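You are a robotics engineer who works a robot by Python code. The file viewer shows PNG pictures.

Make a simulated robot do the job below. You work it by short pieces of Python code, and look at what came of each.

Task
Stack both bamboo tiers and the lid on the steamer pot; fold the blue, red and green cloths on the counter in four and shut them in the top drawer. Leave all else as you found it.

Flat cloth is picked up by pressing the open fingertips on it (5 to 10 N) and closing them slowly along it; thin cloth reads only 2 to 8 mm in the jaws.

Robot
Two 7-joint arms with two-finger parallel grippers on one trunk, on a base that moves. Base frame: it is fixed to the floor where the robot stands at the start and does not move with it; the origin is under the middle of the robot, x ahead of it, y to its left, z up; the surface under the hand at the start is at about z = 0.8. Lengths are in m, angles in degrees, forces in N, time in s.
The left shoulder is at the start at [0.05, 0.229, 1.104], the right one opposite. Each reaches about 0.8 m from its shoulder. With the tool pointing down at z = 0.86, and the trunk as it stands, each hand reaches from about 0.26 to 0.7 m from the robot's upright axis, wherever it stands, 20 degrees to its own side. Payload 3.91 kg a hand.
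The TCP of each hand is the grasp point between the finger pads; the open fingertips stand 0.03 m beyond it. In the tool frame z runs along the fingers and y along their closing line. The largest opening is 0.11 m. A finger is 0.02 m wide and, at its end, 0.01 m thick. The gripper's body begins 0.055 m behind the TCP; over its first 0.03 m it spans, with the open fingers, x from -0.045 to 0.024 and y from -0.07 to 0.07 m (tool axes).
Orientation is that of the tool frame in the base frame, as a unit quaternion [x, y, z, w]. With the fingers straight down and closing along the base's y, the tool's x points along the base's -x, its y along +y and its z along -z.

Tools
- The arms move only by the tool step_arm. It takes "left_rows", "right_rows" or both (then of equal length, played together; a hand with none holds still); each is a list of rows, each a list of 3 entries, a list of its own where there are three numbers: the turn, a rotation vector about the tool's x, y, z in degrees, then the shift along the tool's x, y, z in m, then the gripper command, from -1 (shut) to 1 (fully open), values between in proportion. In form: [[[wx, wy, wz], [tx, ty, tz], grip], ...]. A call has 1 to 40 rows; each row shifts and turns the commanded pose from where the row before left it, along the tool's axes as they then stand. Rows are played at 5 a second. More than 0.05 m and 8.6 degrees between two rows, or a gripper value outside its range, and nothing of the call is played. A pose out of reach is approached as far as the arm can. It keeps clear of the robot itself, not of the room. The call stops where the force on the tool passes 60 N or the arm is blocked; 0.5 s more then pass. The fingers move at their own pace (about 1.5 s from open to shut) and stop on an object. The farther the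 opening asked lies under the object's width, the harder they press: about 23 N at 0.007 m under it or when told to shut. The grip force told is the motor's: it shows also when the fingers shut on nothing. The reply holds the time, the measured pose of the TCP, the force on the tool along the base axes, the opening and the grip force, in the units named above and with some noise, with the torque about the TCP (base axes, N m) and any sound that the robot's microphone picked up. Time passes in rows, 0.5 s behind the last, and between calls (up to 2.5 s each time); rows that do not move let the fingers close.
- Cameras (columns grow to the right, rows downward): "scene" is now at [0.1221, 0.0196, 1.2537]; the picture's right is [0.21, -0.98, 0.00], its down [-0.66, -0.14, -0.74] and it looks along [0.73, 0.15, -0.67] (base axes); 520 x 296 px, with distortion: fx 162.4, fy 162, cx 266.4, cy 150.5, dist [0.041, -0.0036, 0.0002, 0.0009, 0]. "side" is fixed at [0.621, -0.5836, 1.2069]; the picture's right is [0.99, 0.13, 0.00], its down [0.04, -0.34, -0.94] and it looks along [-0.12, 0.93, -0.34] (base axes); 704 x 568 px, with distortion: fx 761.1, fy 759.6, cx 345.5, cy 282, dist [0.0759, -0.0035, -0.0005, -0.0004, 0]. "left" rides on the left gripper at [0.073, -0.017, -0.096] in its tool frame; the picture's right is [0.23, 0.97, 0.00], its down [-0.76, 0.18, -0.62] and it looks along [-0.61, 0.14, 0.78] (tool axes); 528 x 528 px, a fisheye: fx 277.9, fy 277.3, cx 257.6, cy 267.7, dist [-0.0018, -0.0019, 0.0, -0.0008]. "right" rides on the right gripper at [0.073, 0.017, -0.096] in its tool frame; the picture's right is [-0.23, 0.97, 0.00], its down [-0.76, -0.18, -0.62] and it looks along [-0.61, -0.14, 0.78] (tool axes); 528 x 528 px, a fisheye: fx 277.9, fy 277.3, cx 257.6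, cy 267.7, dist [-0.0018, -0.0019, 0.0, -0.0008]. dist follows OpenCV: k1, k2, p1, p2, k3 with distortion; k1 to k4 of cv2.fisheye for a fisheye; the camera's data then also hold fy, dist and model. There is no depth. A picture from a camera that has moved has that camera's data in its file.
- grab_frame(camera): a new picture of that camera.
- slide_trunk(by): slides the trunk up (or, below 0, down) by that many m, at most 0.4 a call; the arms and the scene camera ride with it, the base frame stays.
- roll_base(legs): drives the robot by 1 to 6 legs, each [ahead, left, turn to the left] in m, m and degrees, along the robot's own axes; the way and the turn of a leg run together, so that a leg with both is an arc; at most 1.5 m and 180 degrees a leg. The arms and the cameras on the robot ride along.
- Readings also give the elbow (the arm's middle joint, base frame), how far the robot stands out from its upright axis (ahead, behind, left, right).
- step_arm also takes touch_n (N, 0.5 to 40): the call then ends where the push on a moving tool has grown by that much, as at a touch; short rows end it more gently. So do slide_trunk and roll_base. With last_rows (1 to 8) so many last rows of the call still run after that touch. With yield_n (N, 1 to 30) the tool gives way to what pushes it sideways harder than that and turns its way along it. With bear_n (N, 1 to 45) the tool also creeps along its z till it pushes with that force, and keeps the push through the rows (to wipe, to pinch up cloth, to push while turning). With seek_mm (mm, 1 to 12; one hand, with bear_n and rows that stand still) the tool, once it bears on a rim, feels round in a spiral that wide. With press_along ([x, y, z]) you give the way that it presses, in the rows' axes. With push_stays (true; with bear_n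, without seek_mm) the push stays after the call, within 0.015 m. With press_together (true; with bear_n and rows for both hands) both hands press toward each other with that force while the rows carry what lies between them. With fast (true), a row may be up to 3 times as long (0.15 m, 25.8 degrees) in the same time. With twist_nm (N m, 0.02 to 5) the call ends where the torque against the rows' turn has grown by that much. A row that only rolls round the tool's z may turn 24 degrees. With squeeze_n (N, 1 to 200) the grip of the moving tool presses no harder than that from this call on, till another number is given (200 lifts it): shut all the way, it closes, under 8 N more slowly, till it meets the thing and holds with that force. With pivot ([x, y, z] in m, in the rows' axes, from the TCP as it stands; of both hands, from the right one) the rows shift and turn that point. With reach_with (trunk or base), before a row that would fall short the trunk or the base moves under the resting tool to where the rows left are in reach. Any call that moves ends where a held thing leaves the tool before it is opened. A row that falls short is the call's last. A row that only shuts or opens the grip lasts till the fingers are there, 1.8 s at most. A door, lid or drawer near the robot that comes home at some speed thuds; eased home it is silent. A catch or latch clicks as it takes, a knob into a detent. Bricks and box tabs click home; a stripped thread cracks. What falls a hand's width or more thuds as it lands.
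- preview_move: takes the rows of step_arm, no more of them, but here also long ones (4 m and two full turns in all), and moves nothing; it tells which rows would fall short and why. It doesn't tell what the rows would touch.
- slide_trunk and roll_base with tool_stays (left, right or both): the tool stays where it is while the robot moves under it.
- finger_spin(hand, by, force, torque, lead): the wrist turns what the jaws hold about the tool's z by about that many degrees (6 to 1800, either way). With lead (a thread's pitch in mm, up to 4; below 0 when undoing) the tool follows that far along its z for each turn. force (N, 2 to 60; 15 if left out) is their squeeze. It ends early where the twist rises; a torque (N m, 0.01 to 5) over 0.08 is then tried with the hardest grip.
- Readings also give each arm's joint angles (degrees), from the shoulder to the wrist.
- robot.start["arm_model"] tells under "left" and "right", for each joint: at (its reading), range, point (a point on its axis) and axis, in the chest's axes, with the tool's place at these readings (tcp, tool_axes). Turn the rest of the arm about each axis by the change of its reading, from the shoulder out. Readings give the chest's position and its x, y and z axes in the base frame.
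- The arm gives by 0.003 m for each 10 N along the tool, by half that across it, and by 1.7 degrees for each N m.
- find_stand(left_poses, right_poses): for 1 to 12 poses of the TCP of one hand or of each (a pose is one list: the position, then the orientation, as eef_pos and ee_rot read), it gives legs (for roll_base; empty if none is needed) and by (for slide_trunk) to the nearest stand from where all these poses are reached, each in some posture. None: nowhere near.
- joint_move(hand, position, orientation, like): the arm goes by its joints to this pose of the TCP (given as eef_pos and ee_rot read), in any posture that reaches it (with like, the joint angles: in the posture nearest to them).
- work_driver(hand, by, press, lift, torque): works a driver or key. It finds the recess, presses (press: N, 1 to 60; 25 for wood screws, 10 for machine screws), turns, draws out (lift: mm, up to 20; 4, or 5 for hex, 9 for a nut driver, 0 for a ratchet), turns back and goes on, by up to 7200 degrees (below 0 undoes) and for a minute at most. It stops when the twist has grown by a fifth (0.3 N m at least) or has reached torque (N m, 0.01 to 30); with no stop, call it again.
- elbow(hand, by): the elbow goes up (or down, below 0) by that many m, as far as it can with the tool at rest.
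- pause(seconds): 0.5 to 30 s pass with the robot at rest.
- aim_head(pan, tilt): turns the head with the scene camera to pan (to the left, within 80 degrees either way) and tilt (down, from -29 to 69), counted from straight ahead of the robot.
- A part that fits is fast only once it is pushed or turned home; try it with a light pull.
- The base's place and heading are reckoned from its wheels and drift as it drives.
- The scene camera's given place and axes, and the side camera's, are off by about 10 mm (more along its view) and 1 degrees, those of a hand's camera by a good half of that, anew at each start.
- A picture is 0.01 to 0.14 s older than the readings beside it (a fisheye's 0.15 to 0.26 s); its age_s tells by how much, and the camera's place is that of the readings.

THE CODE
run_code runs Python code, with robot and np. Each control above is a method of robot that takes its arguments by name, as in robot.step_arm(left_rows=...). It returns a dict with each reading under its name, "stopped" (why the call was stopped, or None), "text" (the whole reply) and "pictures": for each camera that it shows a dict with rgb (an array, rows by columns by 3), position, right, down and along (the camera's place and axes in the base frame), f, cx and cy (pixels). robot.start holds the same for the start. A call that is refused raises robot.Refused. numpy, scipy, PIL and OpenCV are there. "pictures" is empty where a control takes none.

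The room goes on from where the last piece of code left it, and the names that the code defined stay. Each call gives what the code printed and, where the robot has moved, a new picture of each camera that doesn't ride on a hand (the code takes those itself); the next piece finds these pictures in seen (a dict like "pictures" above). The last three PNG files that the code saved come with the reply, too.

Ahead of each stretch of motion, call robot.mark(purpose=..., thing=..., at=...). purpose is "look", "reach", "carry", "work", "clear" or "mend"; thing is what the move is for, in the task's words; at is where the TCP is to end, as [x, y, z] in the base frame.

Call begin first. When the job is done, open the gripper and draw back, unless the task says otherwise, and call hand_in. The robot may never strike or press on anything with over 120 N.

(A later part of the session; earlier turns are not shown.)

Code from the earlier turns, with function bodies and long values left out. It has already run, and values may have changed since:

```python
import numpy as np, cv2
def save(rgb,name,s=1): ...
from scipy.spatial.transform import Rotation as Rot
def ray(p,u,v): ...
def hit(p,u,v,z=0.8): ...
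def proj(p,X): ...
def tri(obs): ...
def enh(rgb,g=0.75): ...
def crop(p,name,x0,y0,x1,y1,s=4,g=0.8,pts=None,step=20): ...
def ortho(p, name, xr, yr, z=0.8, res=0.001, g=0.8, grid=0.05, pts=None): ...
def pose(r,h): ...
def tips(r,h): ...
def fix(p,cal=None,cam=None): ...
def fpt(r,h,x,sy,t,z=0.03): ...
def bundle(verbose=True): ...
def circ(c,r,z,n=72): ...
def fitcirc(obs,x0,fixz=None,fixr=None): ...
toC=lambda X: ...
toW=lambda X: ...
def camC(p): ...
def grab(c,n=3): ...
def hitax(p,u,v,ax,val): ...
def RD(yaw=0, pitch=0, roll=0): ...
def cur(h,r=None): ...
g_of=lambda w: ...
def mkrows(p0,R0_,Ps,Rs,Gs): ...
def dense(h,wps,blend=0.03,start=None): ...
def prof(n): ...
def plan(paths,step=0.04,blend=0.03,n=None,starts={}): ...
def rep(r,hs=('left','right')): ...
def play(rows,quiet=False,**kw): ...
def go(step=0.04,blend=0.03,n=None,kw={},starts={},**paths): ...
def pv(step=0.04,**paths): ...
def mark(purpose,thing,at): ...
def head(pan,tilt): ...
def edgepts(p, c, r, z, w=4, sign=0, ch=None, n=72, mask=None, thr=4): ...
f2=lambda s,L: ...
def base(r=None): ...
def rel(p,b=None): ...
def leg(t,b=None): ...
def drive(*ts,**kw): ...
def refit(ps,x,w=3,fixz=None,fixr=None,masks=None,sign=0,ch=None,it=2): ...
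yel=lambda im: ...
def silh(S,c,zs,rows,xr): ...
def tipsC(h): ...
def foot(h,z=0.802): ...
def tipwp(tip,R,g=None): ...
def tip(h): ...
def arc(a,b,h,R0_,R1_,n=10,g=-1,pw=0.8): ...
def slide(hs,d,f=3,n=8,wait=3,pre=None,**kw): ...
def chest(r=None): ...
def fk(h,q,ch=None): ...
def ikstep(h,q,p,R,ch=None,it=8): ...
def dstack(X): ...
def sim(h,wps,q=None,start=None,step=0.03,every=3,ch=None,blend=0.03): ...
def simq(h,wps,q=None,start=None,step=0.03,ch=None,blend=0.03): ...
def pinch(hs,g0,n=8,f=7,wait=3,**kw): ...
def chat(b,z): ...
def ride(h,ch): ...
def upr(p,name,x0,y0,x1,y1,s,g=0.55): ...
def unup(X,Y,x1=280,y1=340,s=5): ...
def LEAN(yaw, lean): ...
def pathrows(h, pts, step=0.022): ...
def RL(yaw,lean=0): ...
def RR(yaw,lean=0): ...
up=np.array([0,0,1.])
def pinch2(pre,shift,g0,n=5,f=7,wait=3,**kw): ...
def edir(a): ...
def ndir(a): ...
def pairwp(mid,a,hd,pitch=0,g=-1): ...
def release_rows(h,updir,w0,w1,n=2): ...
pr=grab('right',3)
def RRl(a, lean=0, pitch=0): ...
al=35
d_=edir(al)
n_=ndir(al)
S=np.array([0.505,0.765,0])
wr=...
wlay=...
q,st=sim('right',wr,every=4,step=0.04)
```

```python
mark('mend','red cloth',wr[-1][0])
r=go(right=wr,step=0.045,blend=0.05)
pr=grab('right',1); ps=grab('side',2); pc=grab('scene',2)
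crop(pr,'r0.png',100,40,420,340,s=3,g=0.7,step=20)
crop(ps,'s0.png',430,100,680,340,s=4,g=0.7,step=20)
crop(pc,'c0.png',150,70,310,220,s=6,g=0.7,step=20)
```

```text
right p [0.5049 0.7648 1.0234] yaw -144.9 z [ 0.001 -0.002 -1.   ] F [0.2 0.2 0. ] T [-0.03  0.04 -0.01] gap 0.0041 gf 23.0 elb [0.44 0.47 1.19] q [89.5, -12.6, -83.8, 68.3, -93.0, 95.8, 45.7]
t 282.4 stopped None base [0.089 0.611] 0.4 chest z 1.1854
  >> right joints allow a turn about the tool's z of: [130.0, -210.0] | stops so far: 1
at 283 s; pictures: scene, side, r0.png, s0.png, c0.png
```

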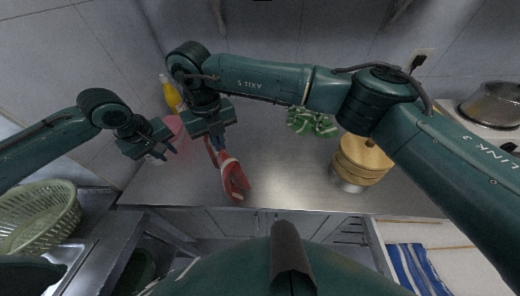

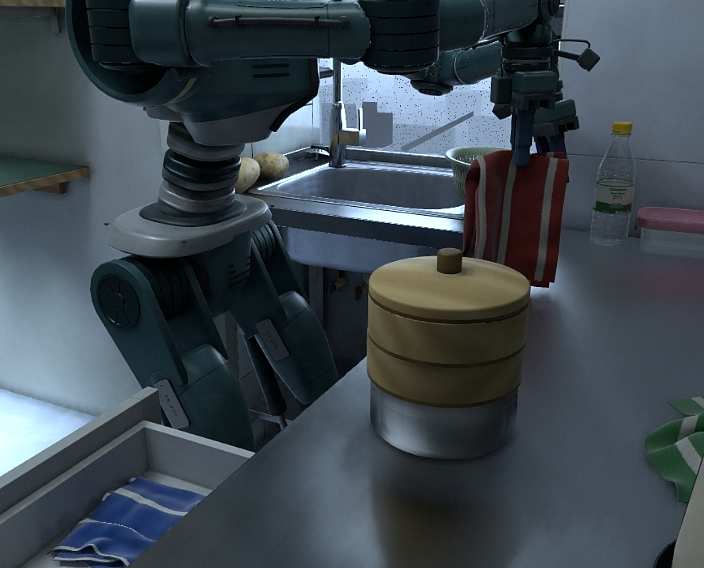

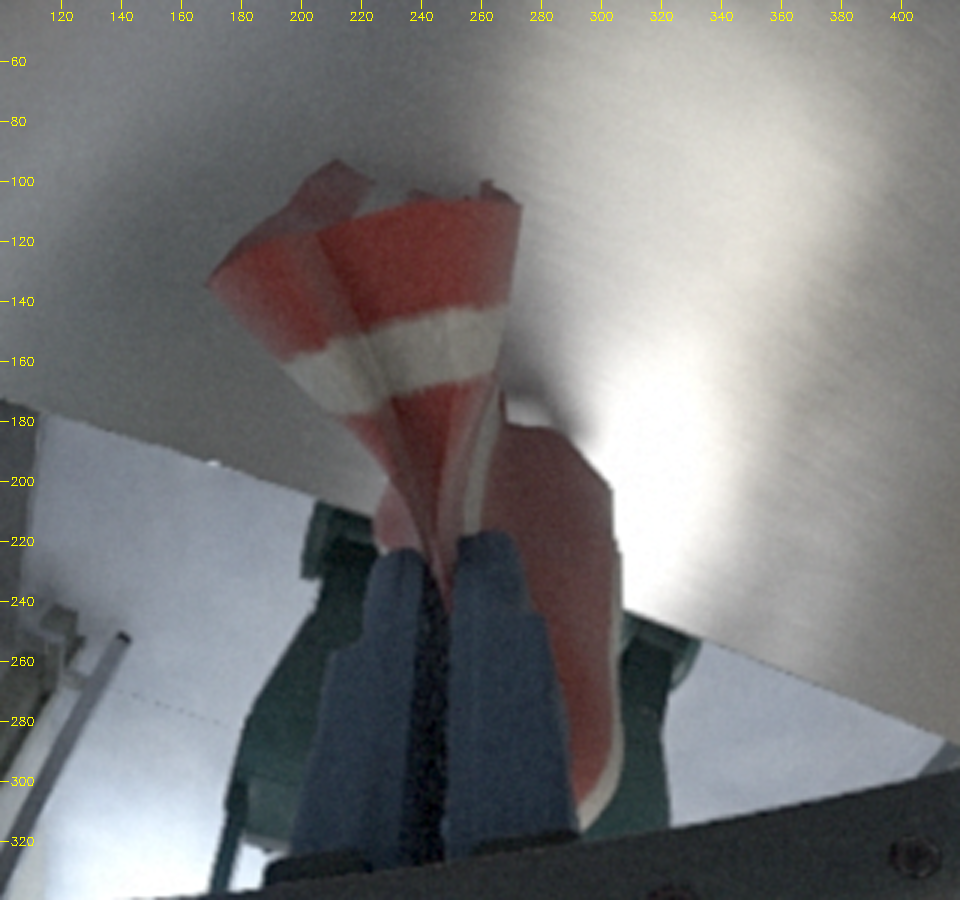

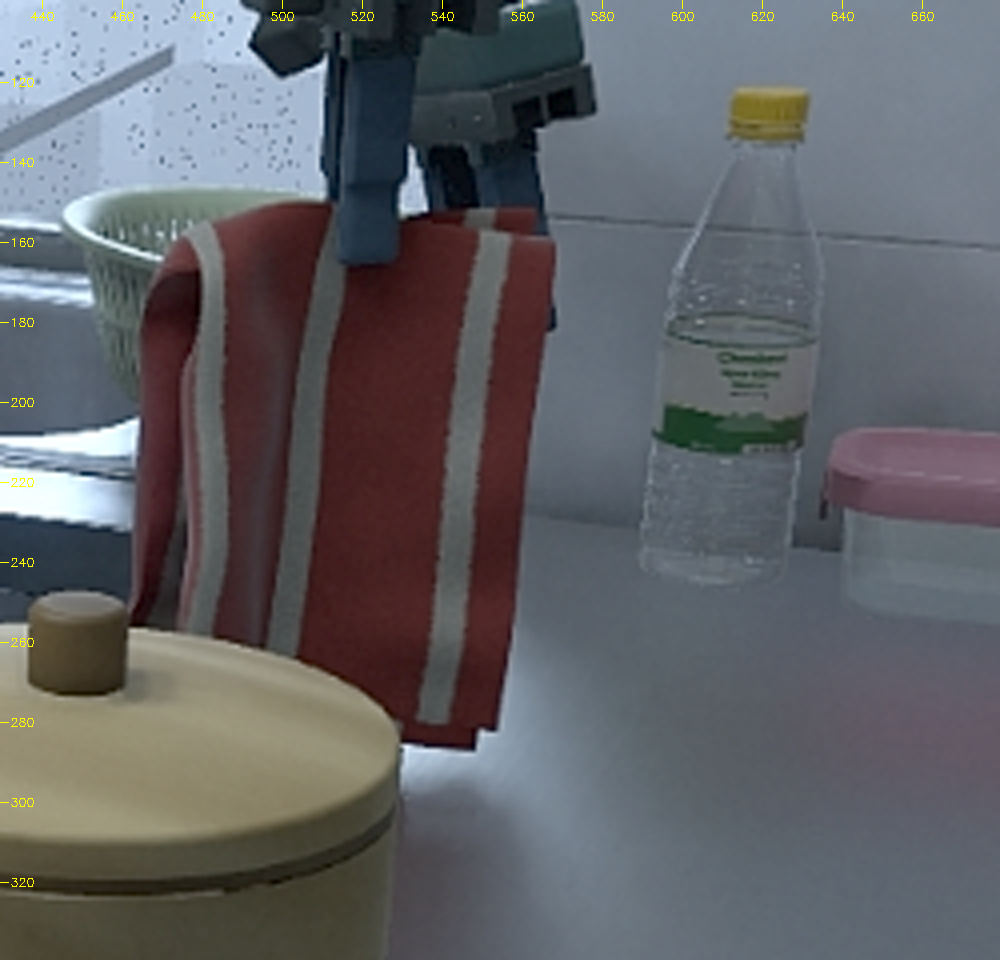

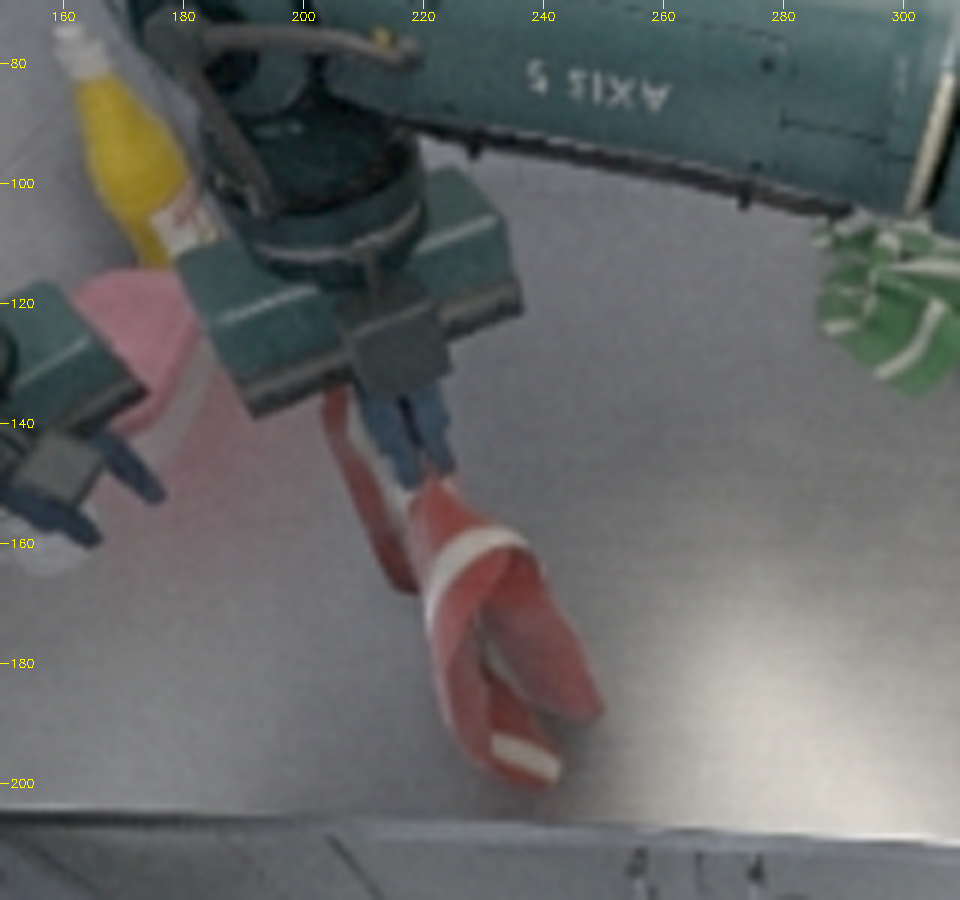

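```python
pr=grab('right',3); ps=grab('side',3); pc=grab('scene',4); pl=grab('left',3)
crop(pr,'r0.png',100,40,420,340,s=3,g=0.7,step=20)
crop(pl,'l0.png',0,0,528,400,s=2,g=0.7,step=40)
crop(pc,'c0.png',180,120,280,220,s=9,g=0.7,step=20)
T0=tip('right')
def loc(p): q=np.array(p)-T0; return np.round([q@n_,q@d_,p[2]],3)
for nm,px,py in [('B far',212,93),('T far',262,100),('T hem',303,203)]: print(nm,loc(hit(pr,px,py,0.822)))
for nm,px,py in [('B far',217,168),('B hem',240,200),('T hem',250,188)]: print(nm,loc(hit(pc,px,py,0.815)))
```

```text
B far [0.078 0.026 0.822]
T far [ 0.058 -0.022  0.822]
T hem [-0.071 -0.044  0.822]
B far [0.079 0.022 0.815]
B hem [-0.083  0.007  0.815]
T hem [-0.063 -0.042  0.815]
at 284 s; pictures: r0.png, l0.png, c0.png
```

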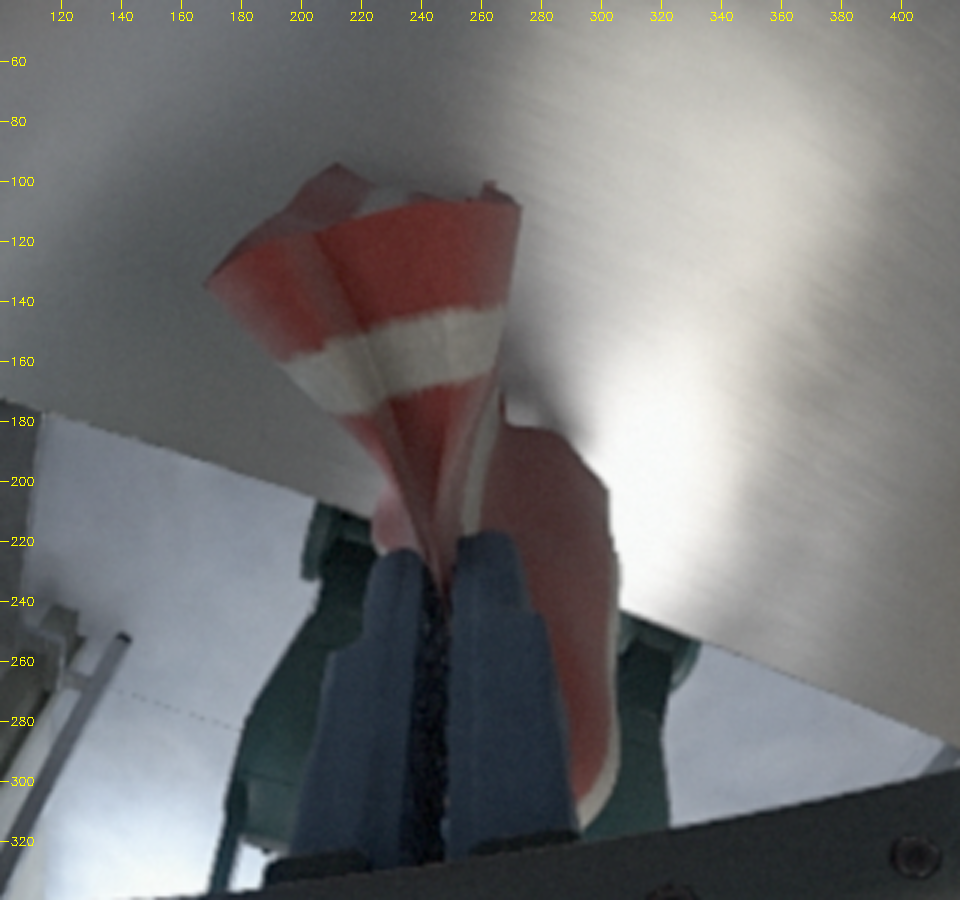

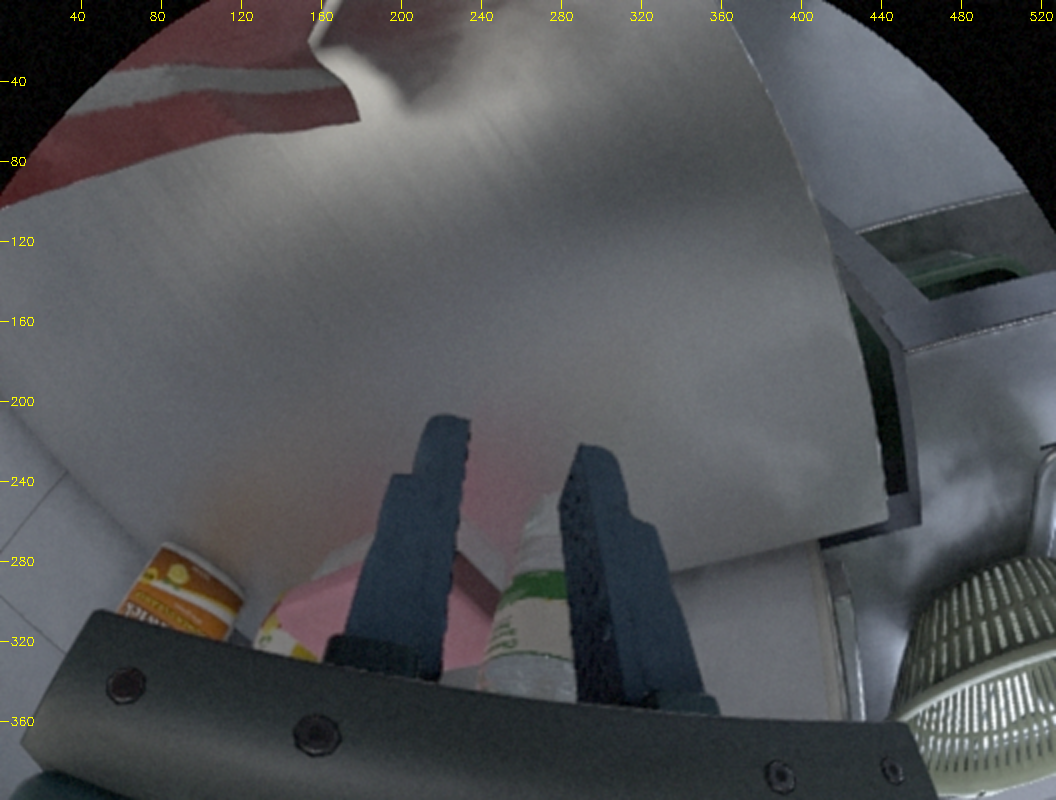

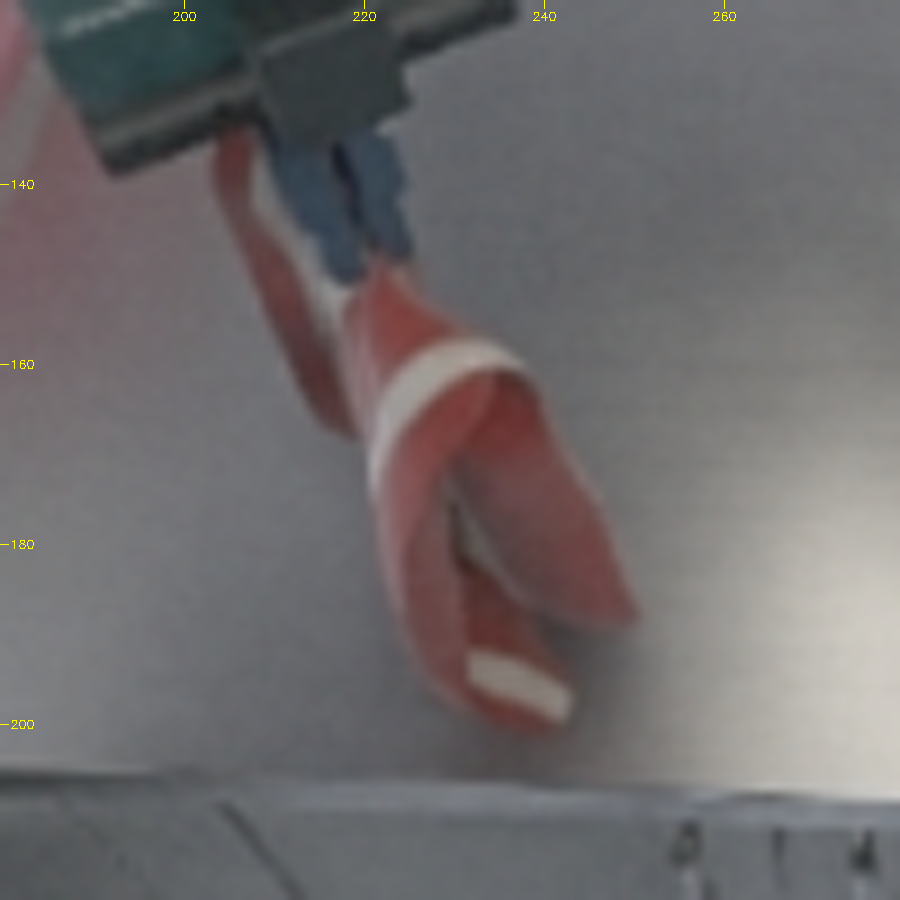

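```python
S=np.r_[tip('right')[:2],0]
wlay=[tipwp(S-0.022*d_+up*0.976,RRl(al,0),-1),tipwp(S-0.072*d_+up*0.965,RRl(al,2),-1),tipwp(S-0.125*d_+up*0.933,RRl(al,8),-1),tipwp(S-0.185*d_+up*0.873,RRl(al,15),-1),tipwp(S-0.248*d_+up*0.822,RRl(al,18),-1)]
pv(right=wlay,step=0.02); sim('right',wlay,every=0)
mark('mend','red cloth',wlay[-1][0])
r=go(right=wlay,step=0.02,blend=0.02)
pr=grab('right',3); ps=grab('side',3); pc=grab('scene',4); pl=grab('left',3)
crop(pr,'r0.png',0,0,420,340,s=2.5,g=0.7,step=20)
crop(ps,'s0.png',470,220,704,400,s=4.5,g=0.7,step=20)
ortho(pr,'o0.png',(0.42,0.78),(0.48,0.88),z=0.805,res=0.0005,grid=0.02);
```

```text
18 rows: every row is in reach
right min arm-stack 0.044 hand-stack 0.088 max err 0.000
right p [0.652  0.5549 0.8492] yaw -145.2 z [-0.179  0.252 -0.951] F [ 0.8 -0.1 -0.1] T [-0.06  0.13  0.02] gap 0.0041 gf 22.5 elb [0.43 0.36 1.09] q [71.1, 9.3, -81.7, 43.5, -88.3, 80.7, -3.5]
t 288.0 stopped None base [0.089 0.611] 0.4 chest z 1.1854
  >> right joints allow a turn about the tool's z of: [170.0, -160.0] | stops so far: 1
at 288 s; pictures: scene, side, r0.png, s0.png, o0.png
```

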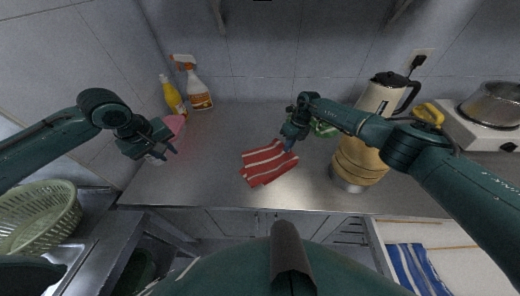

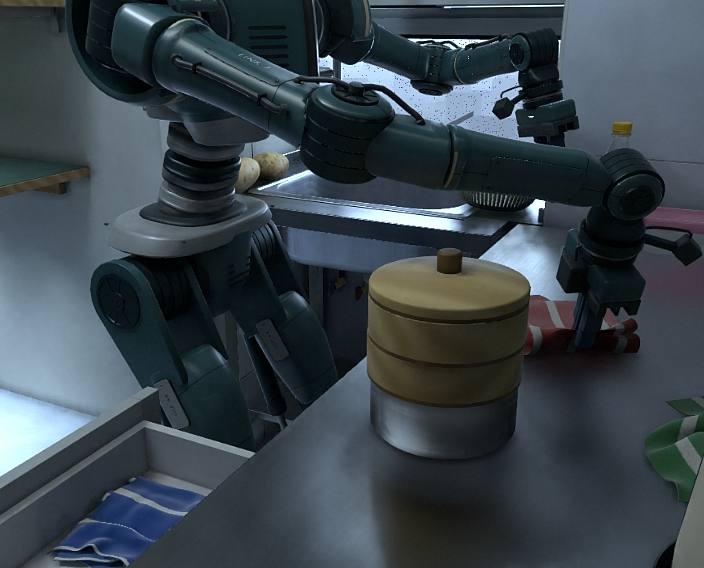

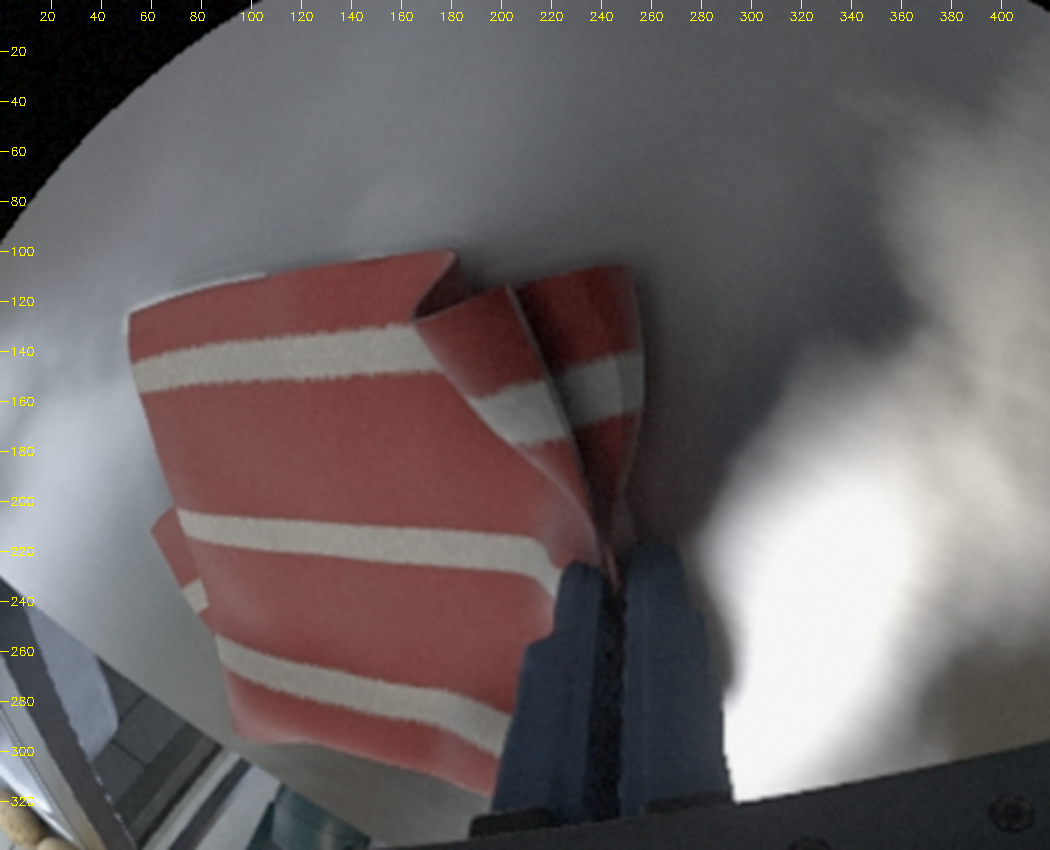

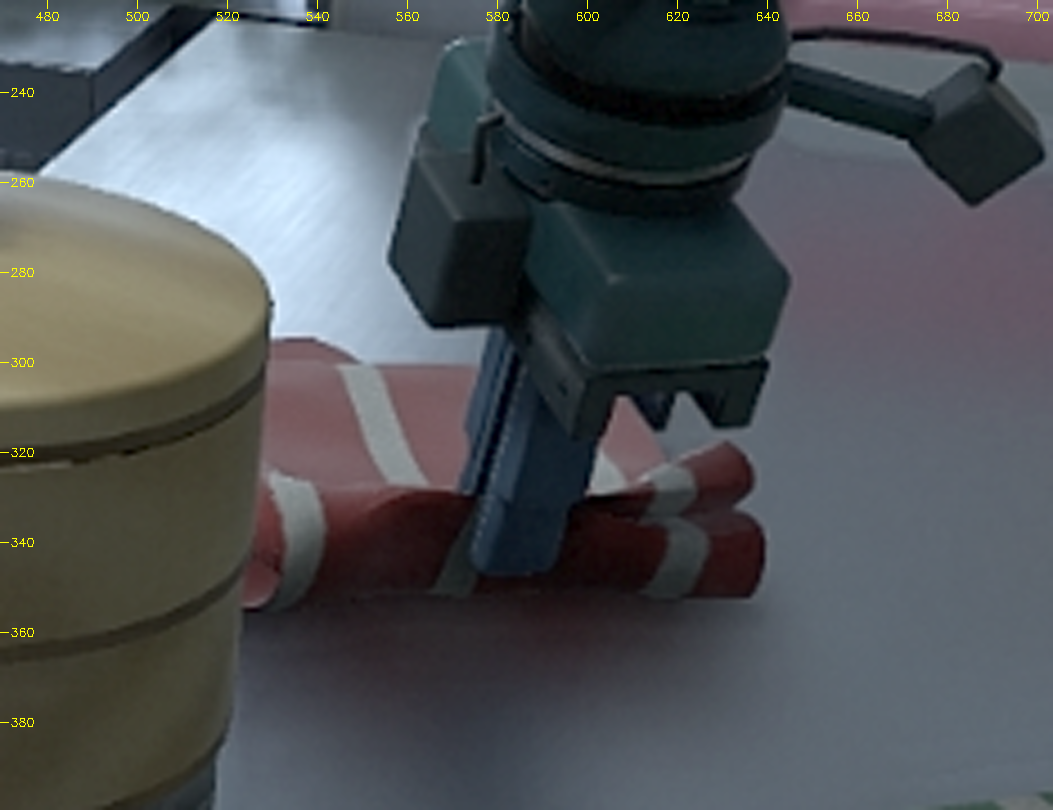

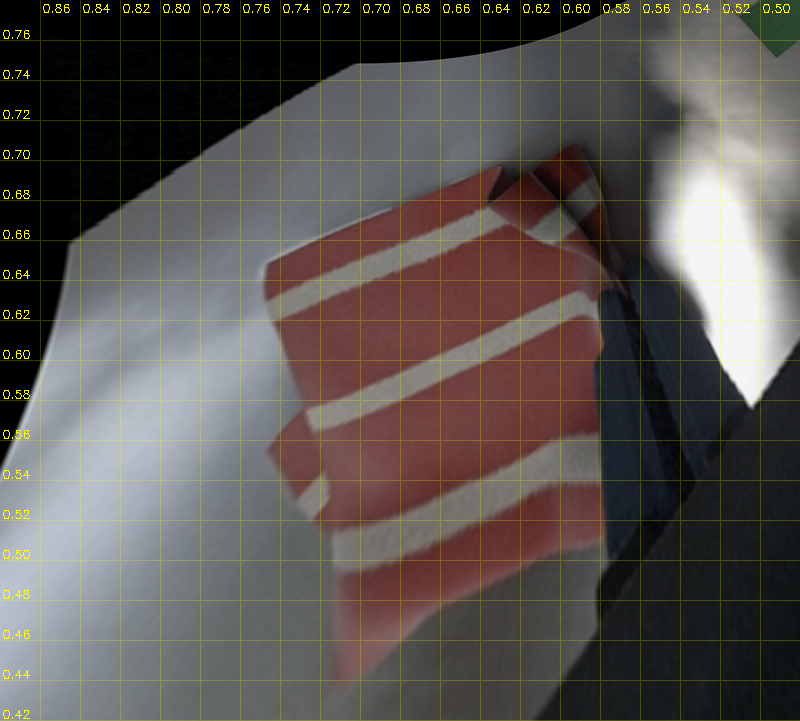

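```python
def RLl(a,lean=0,pitch=0):
    # left hand, camera on -n side; lean>0: fingers point toward +d ; pitch>0 toward +n
    return Rot.from_euler('z',a,degrees=True).as_matrix()@RD(0,pitch,lean)
al2=25; d2=edir(al2); n2=ndir(al2); Cc=np.array([0.584,0.756,0])
for pit in (12,18,25):
    wl=[tipwp(Cc+0.12*n2+0.1*d2+up*0.93,RLl(al2,0,-pit),-1),tipwp(Cc+0.058*n2+up*0.803,RLl(al2,0,-pit),-1),tipwp(Cc+0.058*n2+up*0.99,RLl(al2,0,-pit),-1)]
    wr=[tipwp(Cc-0.1*n2-0.06*d2+up*0.9,RRl(al2,0,pit),-1),tipwp(Cc-0.058*n2+up*0.803,RRl(al2,0,pit),-1),tipwp(Cc-0.058*n2+up*0.99,RRl(al2,0,pit),-1)]
    print(pit); pv(left=wl,right=wr,step=0.045)
sim('left',wl,every=4); sim('right',wr,every=4);
```

```text
12
15 rows: every row is in reach
18
15 rows: every row is in reach
25
16 rows: every row is in reach
4 [0.57  0.93  0.959] elb [0.3  1.08 1.07] q [  52   52  -43   96   72 -102   70] err 0.000 arm-stack 0.513 hand-stack 0.460
8 [0.638 0.91  0.958] elb [0.4  0.99 1.1 ] q [  68   31  -51   54   73 -113   46] err 0.000 arm-stack 0.517 hand-stack 0.453
12 [0.656 0.853 0.903] elb [0.43 0.91 1.1 ] q [  72   15  -55   27   70 -108   34] err 0.000 arm-stack 0.450 hand-stack 0.400
16 [0.648 0.787 0.848] elb [0.43 0.87 1.08] q [  68    7  -56   22   69 -101   37] err 0.000 arm-stack 0.382 hand-stack 0.334
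20 [0.648 0.786 0.96 ] elb [0.43 0.9  1.11] q [  73   14  -53   41   73 -114   49] err 0.000 arm-stack 0.413 hand-stack 0.338
23 [0.648 0.786 1.017] elb [0.44 0.92 1.15] q [  83   17  -68   42   90 -114   53] err 0.000 arm-stack 0.438 hand-stack 0.352
left min arm-stack 0.382 hand-stack 0.333 max err 0.000
4 [0.585 0.6   0.885] elb [0.42 0.29 1.1 ] q [  73   21  -87   85 -104   71   34] err 0.000 arm-stack 0.071 hand-stack 0.088
8 [0.51  0.663 0.913] elb [0.43 0.33 1.11] q [  75   14  -94  106 -129   78   71] err 0.000 arm-stack 0.080 hand-stack 0.172
12 [0.52  0.724 0.846] elb [0.43 0.39 1.07] q [  69    2  -98   89 -135   72   70] err 0.000 arm-stack 0.055 hand-stack 0.226
16 [0.52  0.726 0.958] elb [0.44 0.39 1.13] q [  79    3  -89   96 -124   82   69] err 0.000 arm-stack 0.100 hand-stack 0.233
19 [0.52  0.726 1.017] elb [0.45 0.39 1.16] q [  84    2  -84   97 -118   87   68] err 0.000 arm-stack 0.129 hand-stack 0.247
right min arm-stack 0.045 hand-stack 0.080 max err 0.000
at 288 s; pictures: scene, side
```

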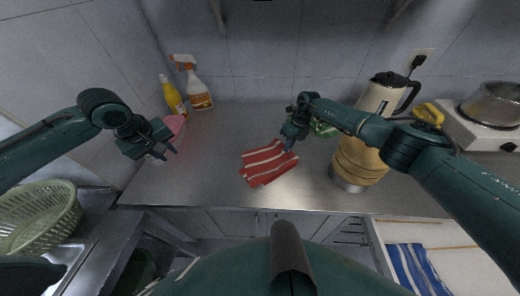

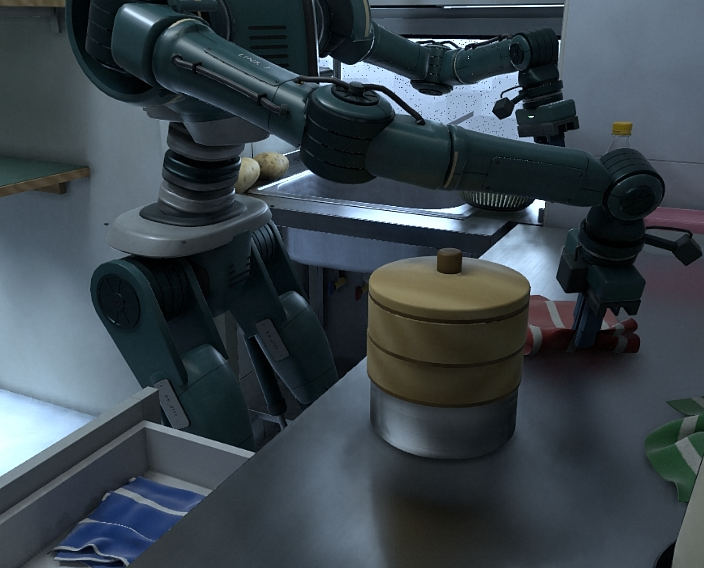

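```python
from scipy.spatial import cKDTree
def _box(x,y,z,s=0.01): 
    return np.array(np.meshgrid(*[np.linspace(a,b,max(2,int(round((b-a)/s))+1)) for a,b in (x,y,z)])).reshape(3,-1).T
def handpts(h,p,R,w=0.06):
    y0=-0.017 if h=='left' else 0.017
    cyl=np.array([[0.048*np.cos(t),0.048*np.sin(t),z] for t in np.linspace(0,6.28,24) for z in np.arange(-0.19,-0.11,0.01)])
    P=np.vstack([_box((-0.045,0.024),(-0.07,0.07),(-0.115,-0.055)),_box((0.058,0.10),(y0-0.02,y0+0.02),(-0.125,-0.083)),cyl,_box((-0.01,0.01),(w/2,w/2+0.015),(-0.055,0.03)),_box((-0.01,0.01),(-w/2-0.015,-w/2),(-0.055,0.03))])
    return p+P@R.T
def hh(L,Rr,wl=0.06,wr=0.06): return round(float(cKDTree(handpts('left',L[0],L[1],wl)).query(handpts('right',Rr[0],Rr[1],wr))[0].min()),3)
def hhpath(wl,wr,step=0.03,starts={}):
    out=[]; st={h:starts.get(h) or cur(h) for h in ('left','right')}
    paths={h:w for h,w in (('left',wl),('right',wr)) if w}; rows=plan(paths,step,0.02,starts=st); st={h:list(v) for h,v in st.items()}
    for i in range(len(next(iter(rows.values())))):
        for h in rows:
            w,t,g=rows[h][i]; p,R=st[h]; st[h]=[p+R@np.array(t),R@Rot.from_rotvec(np.radians(w)).as_matrix()]
        out.append(hh(st['left'],st['right']))
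    return out
for pl_,pr_ in ((12,12),(18,32),(25,25),(15,30)):
    print(pl_,pr_,hh(tipwp(Cc+0.06*n2,RLl(al2,0,-pl_)),tipwp(Cc-0.06*n2,RRl(al2,0,pr_))))
g56=g_of(0.056); PB=np.array([0.645,0.711,0])
wl=[tipwp([0.60,0.78,0.88],RLl(28,0,4),g56),tipwp(PB+up*0.825,RLl(22),g56)]
print(hhpath(wl,None)); pv(left=wl); 
mark('mend','red cloth',wl[-1][0])
r=go(left=wl,step=0.035,blend=0.03)
pl=grab('left',4); pr=grab('right',3)
ortho(pl,'o1.png',(0.42,0.78),(0.52,0.84),z=0.805,res=0.0005,grid=0.02,pts=foot('left',0.805))
crop(pl,'l0.png',0,0,528,400,s=2,g=0.7,step=40)
```

```text
12 12 0.001
18 32 0.036
25 25 0.034
15 30 0.025
[0.295, 0.275, 0.245, 0.215, 0.185, 0.156, 0.126, 0.098, 0.072, 0.048, 0.034, 0.028]
10 rows: every row is in reach
left p [0.6451 0.7108 0.8556] yaw 21.9 z [ 0.003 -0.001 -1.   ] F [-0.2 -0.1  0.1] T [ 0.03 -0.02  0.  ] gap 0.0559 gf 0.1 elb [0.41 0.89 1.04] q [59.0, 12.3, -60.2, 62.2, 53.1, -93.1, 62.4]
t 290.6 stopped None base [0.089 0.611] 0.4 chest z 1.1896
  >> left joints allow a turn about the tool's z of: [240.0, -140.0] | stops so far: 1
at 291 s; pictures: scene, side, o1.png, l0.png
```

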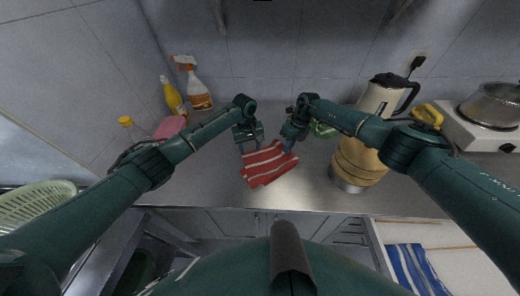

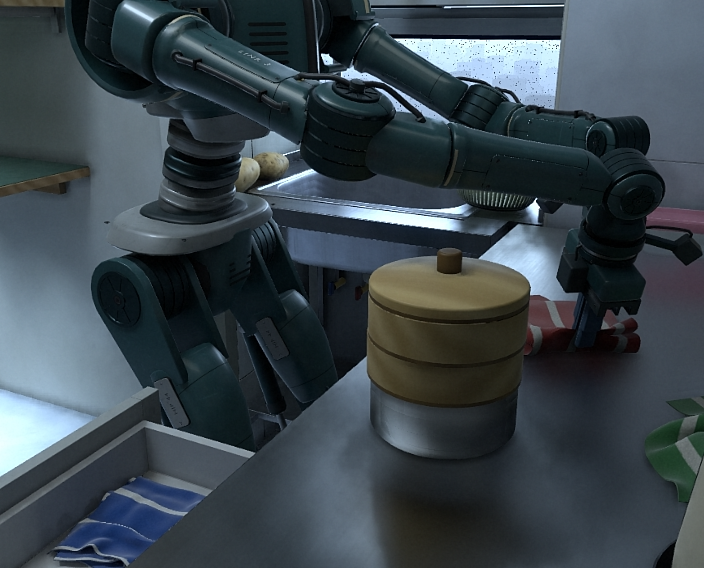

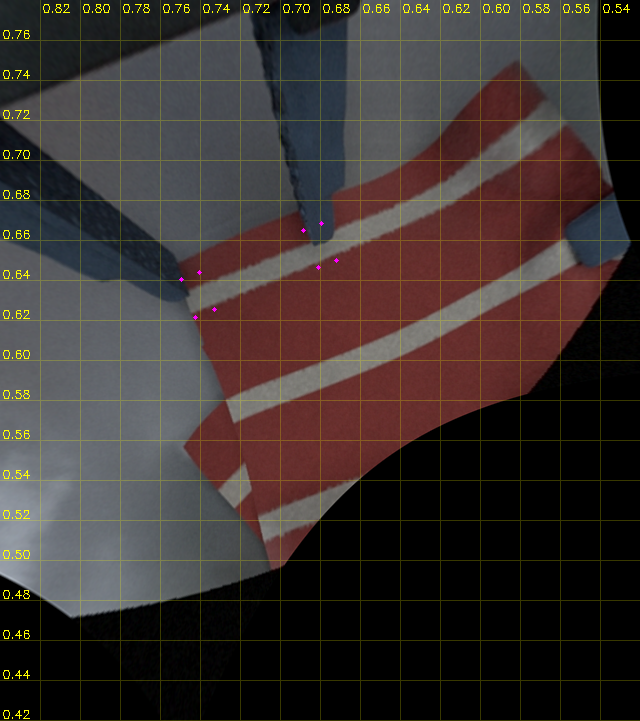

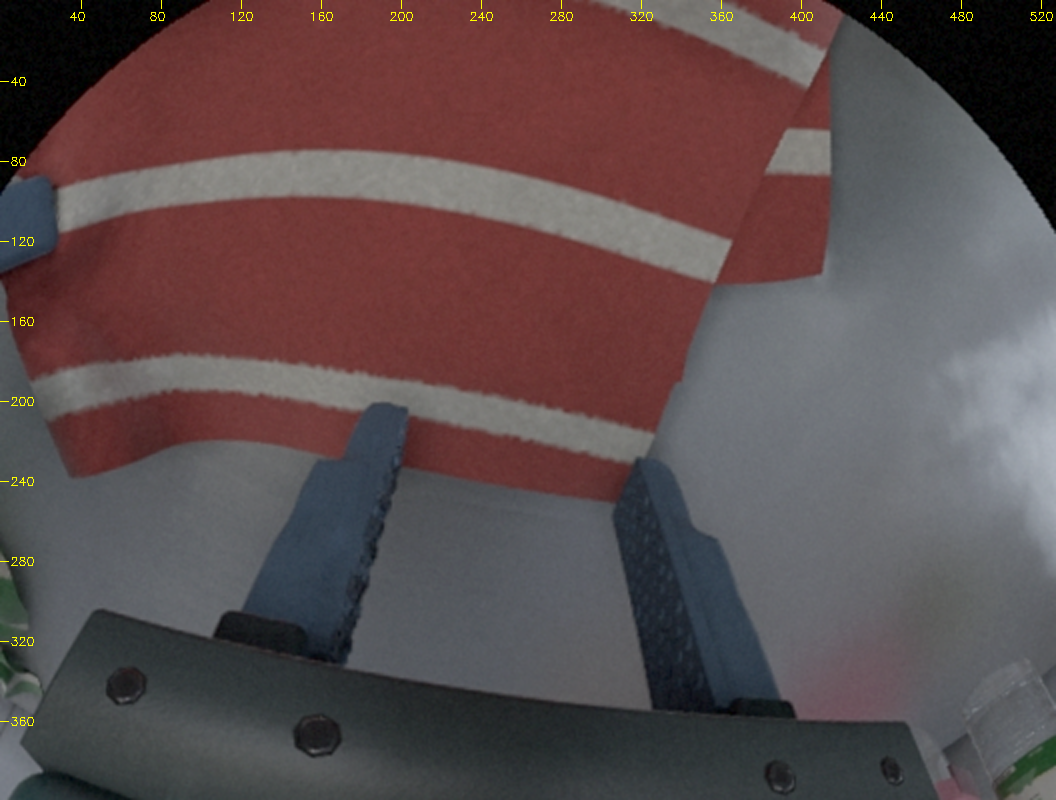

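```python
mark('mend','red cloth',[0.649,0.707,0.833])
r=pinch2({'left':-0.005*edir(22)+0.003*ndir(22)-0.016*up},{},0.056,n=5,wait=3)
pl=grab('left',4); pr=grab('right',3)
crop(pl,'l0.png',0,0,528,400,s=2,g=0.7,step=40)
crop(pr,'r0.png',0,0,420,340,s=2.5,g=0.7,step=20)
print(tip('left'),tip('right'),hh(cur('left'),cur('right'),0.003,0.004))
```

```text
left p [0.6505 0.7049 0.8353] yaw 21.8 z [ 0.009 -0.012 -1.   ] F [ 1.  -2.7  6.5] T [-0.15  0.01  0.07] gap 0.0063 gf 11.1 elb [0.4  0.88 1.04] q [58.2, 10.2, -60.4, 57.4, 51.9, -89.6, 60.5]
t 298.5 stopped None base [0.089 0.611] 0.4 chest z 1.1896
  >> left joints allow a turn about the tool's z of: [240.0, -140.0] | stops so far: 1
[0.65076865 0.70450653 0.80530318] [0.64581403 0.56424137 0.82152004] 0.024
at 299 s; pictures: scene, side, l0.png, r0.png
```

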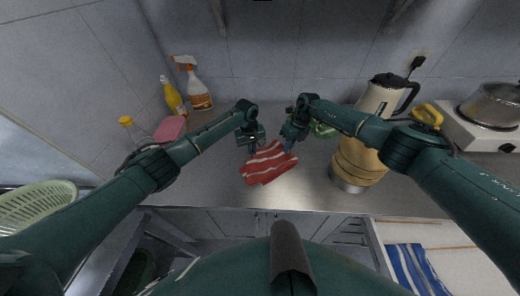

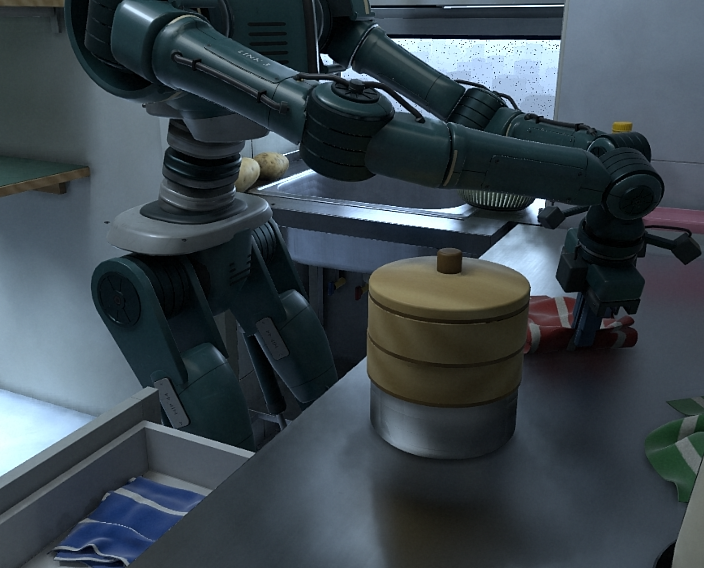

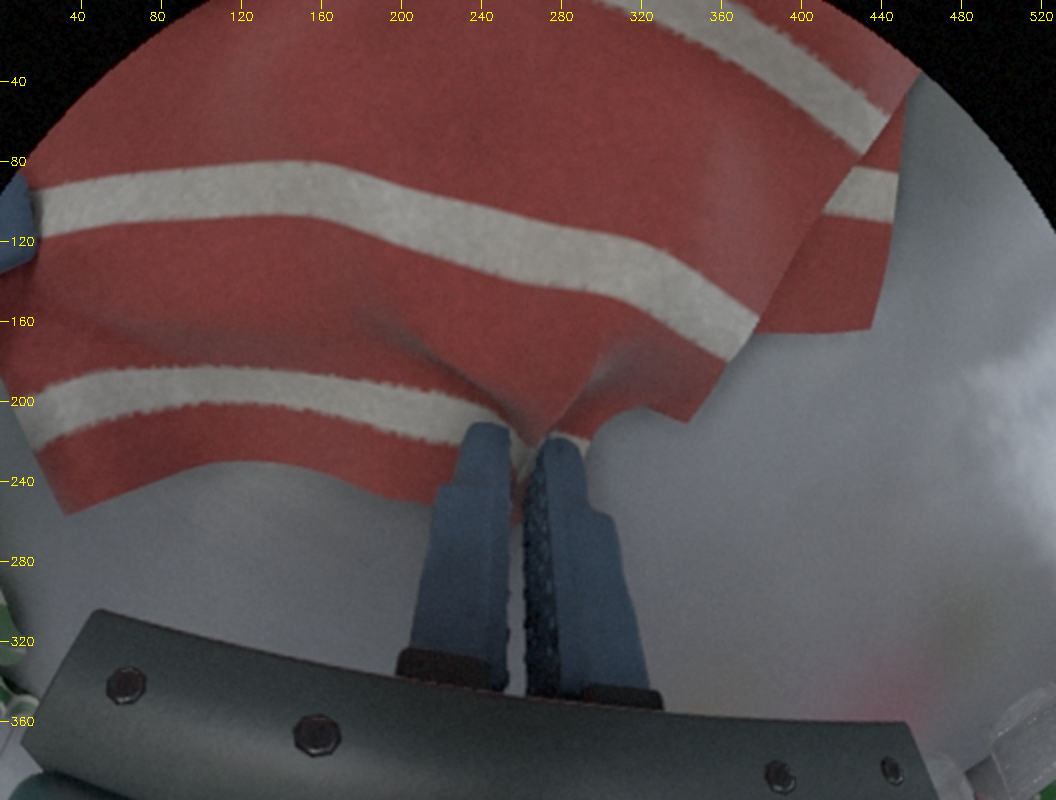

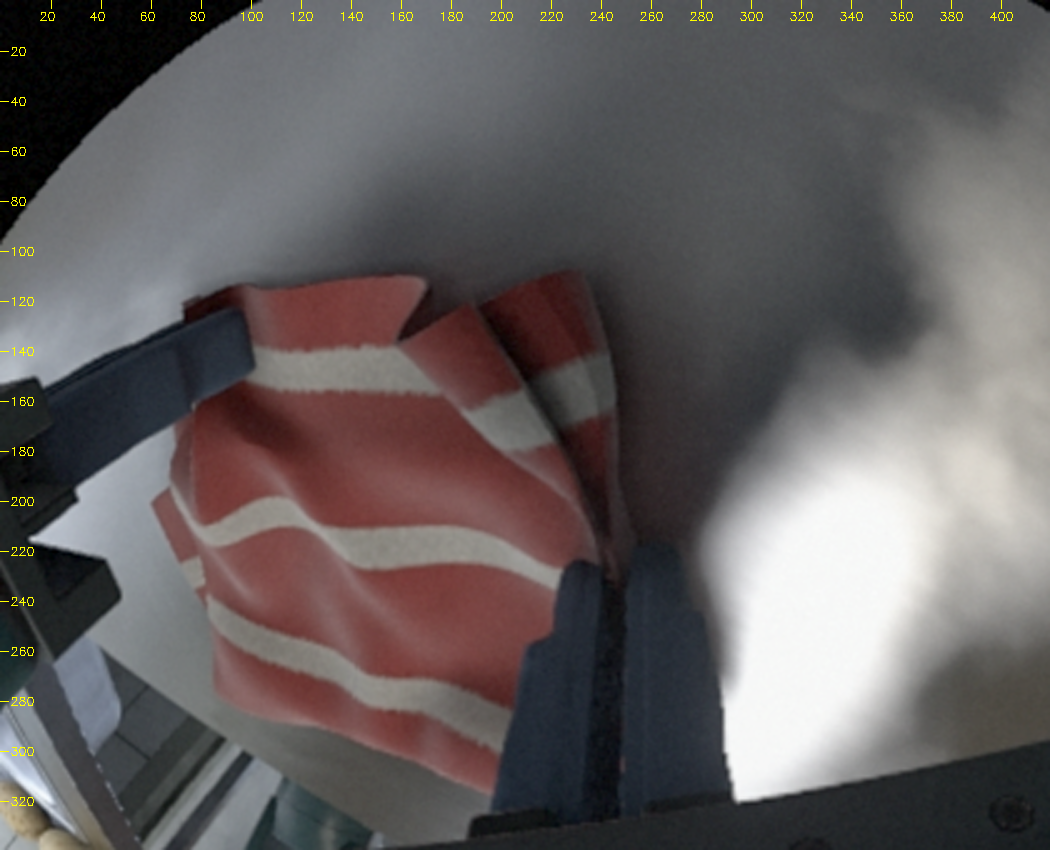

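```python
def duo(Rt,dz,ln,rn,a=25,on=0.05,od=0.115):
    Rt=np.array(Rt,float); return tipwp(Rt+on*ndir(a)+od*edir(a)+up*dz,RLl(a-3,ln),-1), tipwp(Rt,RRl(a+3,rn),-1)
W=[duo([0.648,0.564,0.865],0.01,-8,18,26,0.06,0.12),duo([0.66,0.557,0.94],0.04,-18,16),duo([0.672,0.547,1.005],0.05,-22,12)]
wl=[w[0] for w in W]; wr=[w[1] for w in W]
print(hhpath(wl,wr)); rp=pv(left=wl,right=wr,step=0.025); sim('right',wr,every=0)
if 'every row' in rp['text']:
    mark('mend','red cloth',wr[-1][0])
    r=go(left=wl,right=wr,step=0.025,blend=0.03)
    pl=grab('left',2); pr=grab('right',2); ps=grab('side',2); pc=grab('scene',2)
    crop(pl,'l0.png',0,0,528,400,s=2,g=0.7,step=40)
    crop(ps,'s0.png',480,100,704,400,s=3.3,g=0.7,step=20)
    crop(pc,'c0.png',200,60,340,200,s=7,g=0.7,step=20)
```

```text
[0.024, 0.024, 0.025, 0.026, 0.029, 0.033, 0.038, 0.04, 0.041, 0.038, 0.036]
12 rows: every row is in reach
right min arm-stack 0.051 hand-stack 0.083 max err 0.000
left p [0.6655 0.683  1.0783] yaw 22.3 z [ 0.134 -0.338 -0.932] F [-0.1  0.3 -0.1] T [-0.03 -0.03  0.  ] gap 0.003 gf 4.4 elb [0.43 0.91 1.11] q [71.8, 14.1, -43.3, 72.6, 65.6, -102.0, 67.0]
right p [0.6761 0.5399 1.0344] yaw -152.2 z [-0.102  0.185 -0.977] F [ 0.5  0.1 -0.4] T [-0.04  0.09  0.04] gap 0.0041 gf 22.9 elb [0.45 0.34 1.19] q [88.4, 12.2, -78.9, 50.0, -86.0, 95.3, 10.8]
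t 301.3 stopped None base [0.089 0.611] 0.4 chest z 1.1899
  >> left joints allow a turn about the tool's z of: [240.0, -110.0] | right joints allow a turn about the tool's z of: [160.0, -180.0] | stops so far: 1
at 302 s; pictures: scene, side, l0.png, s0.png, c0.png
```

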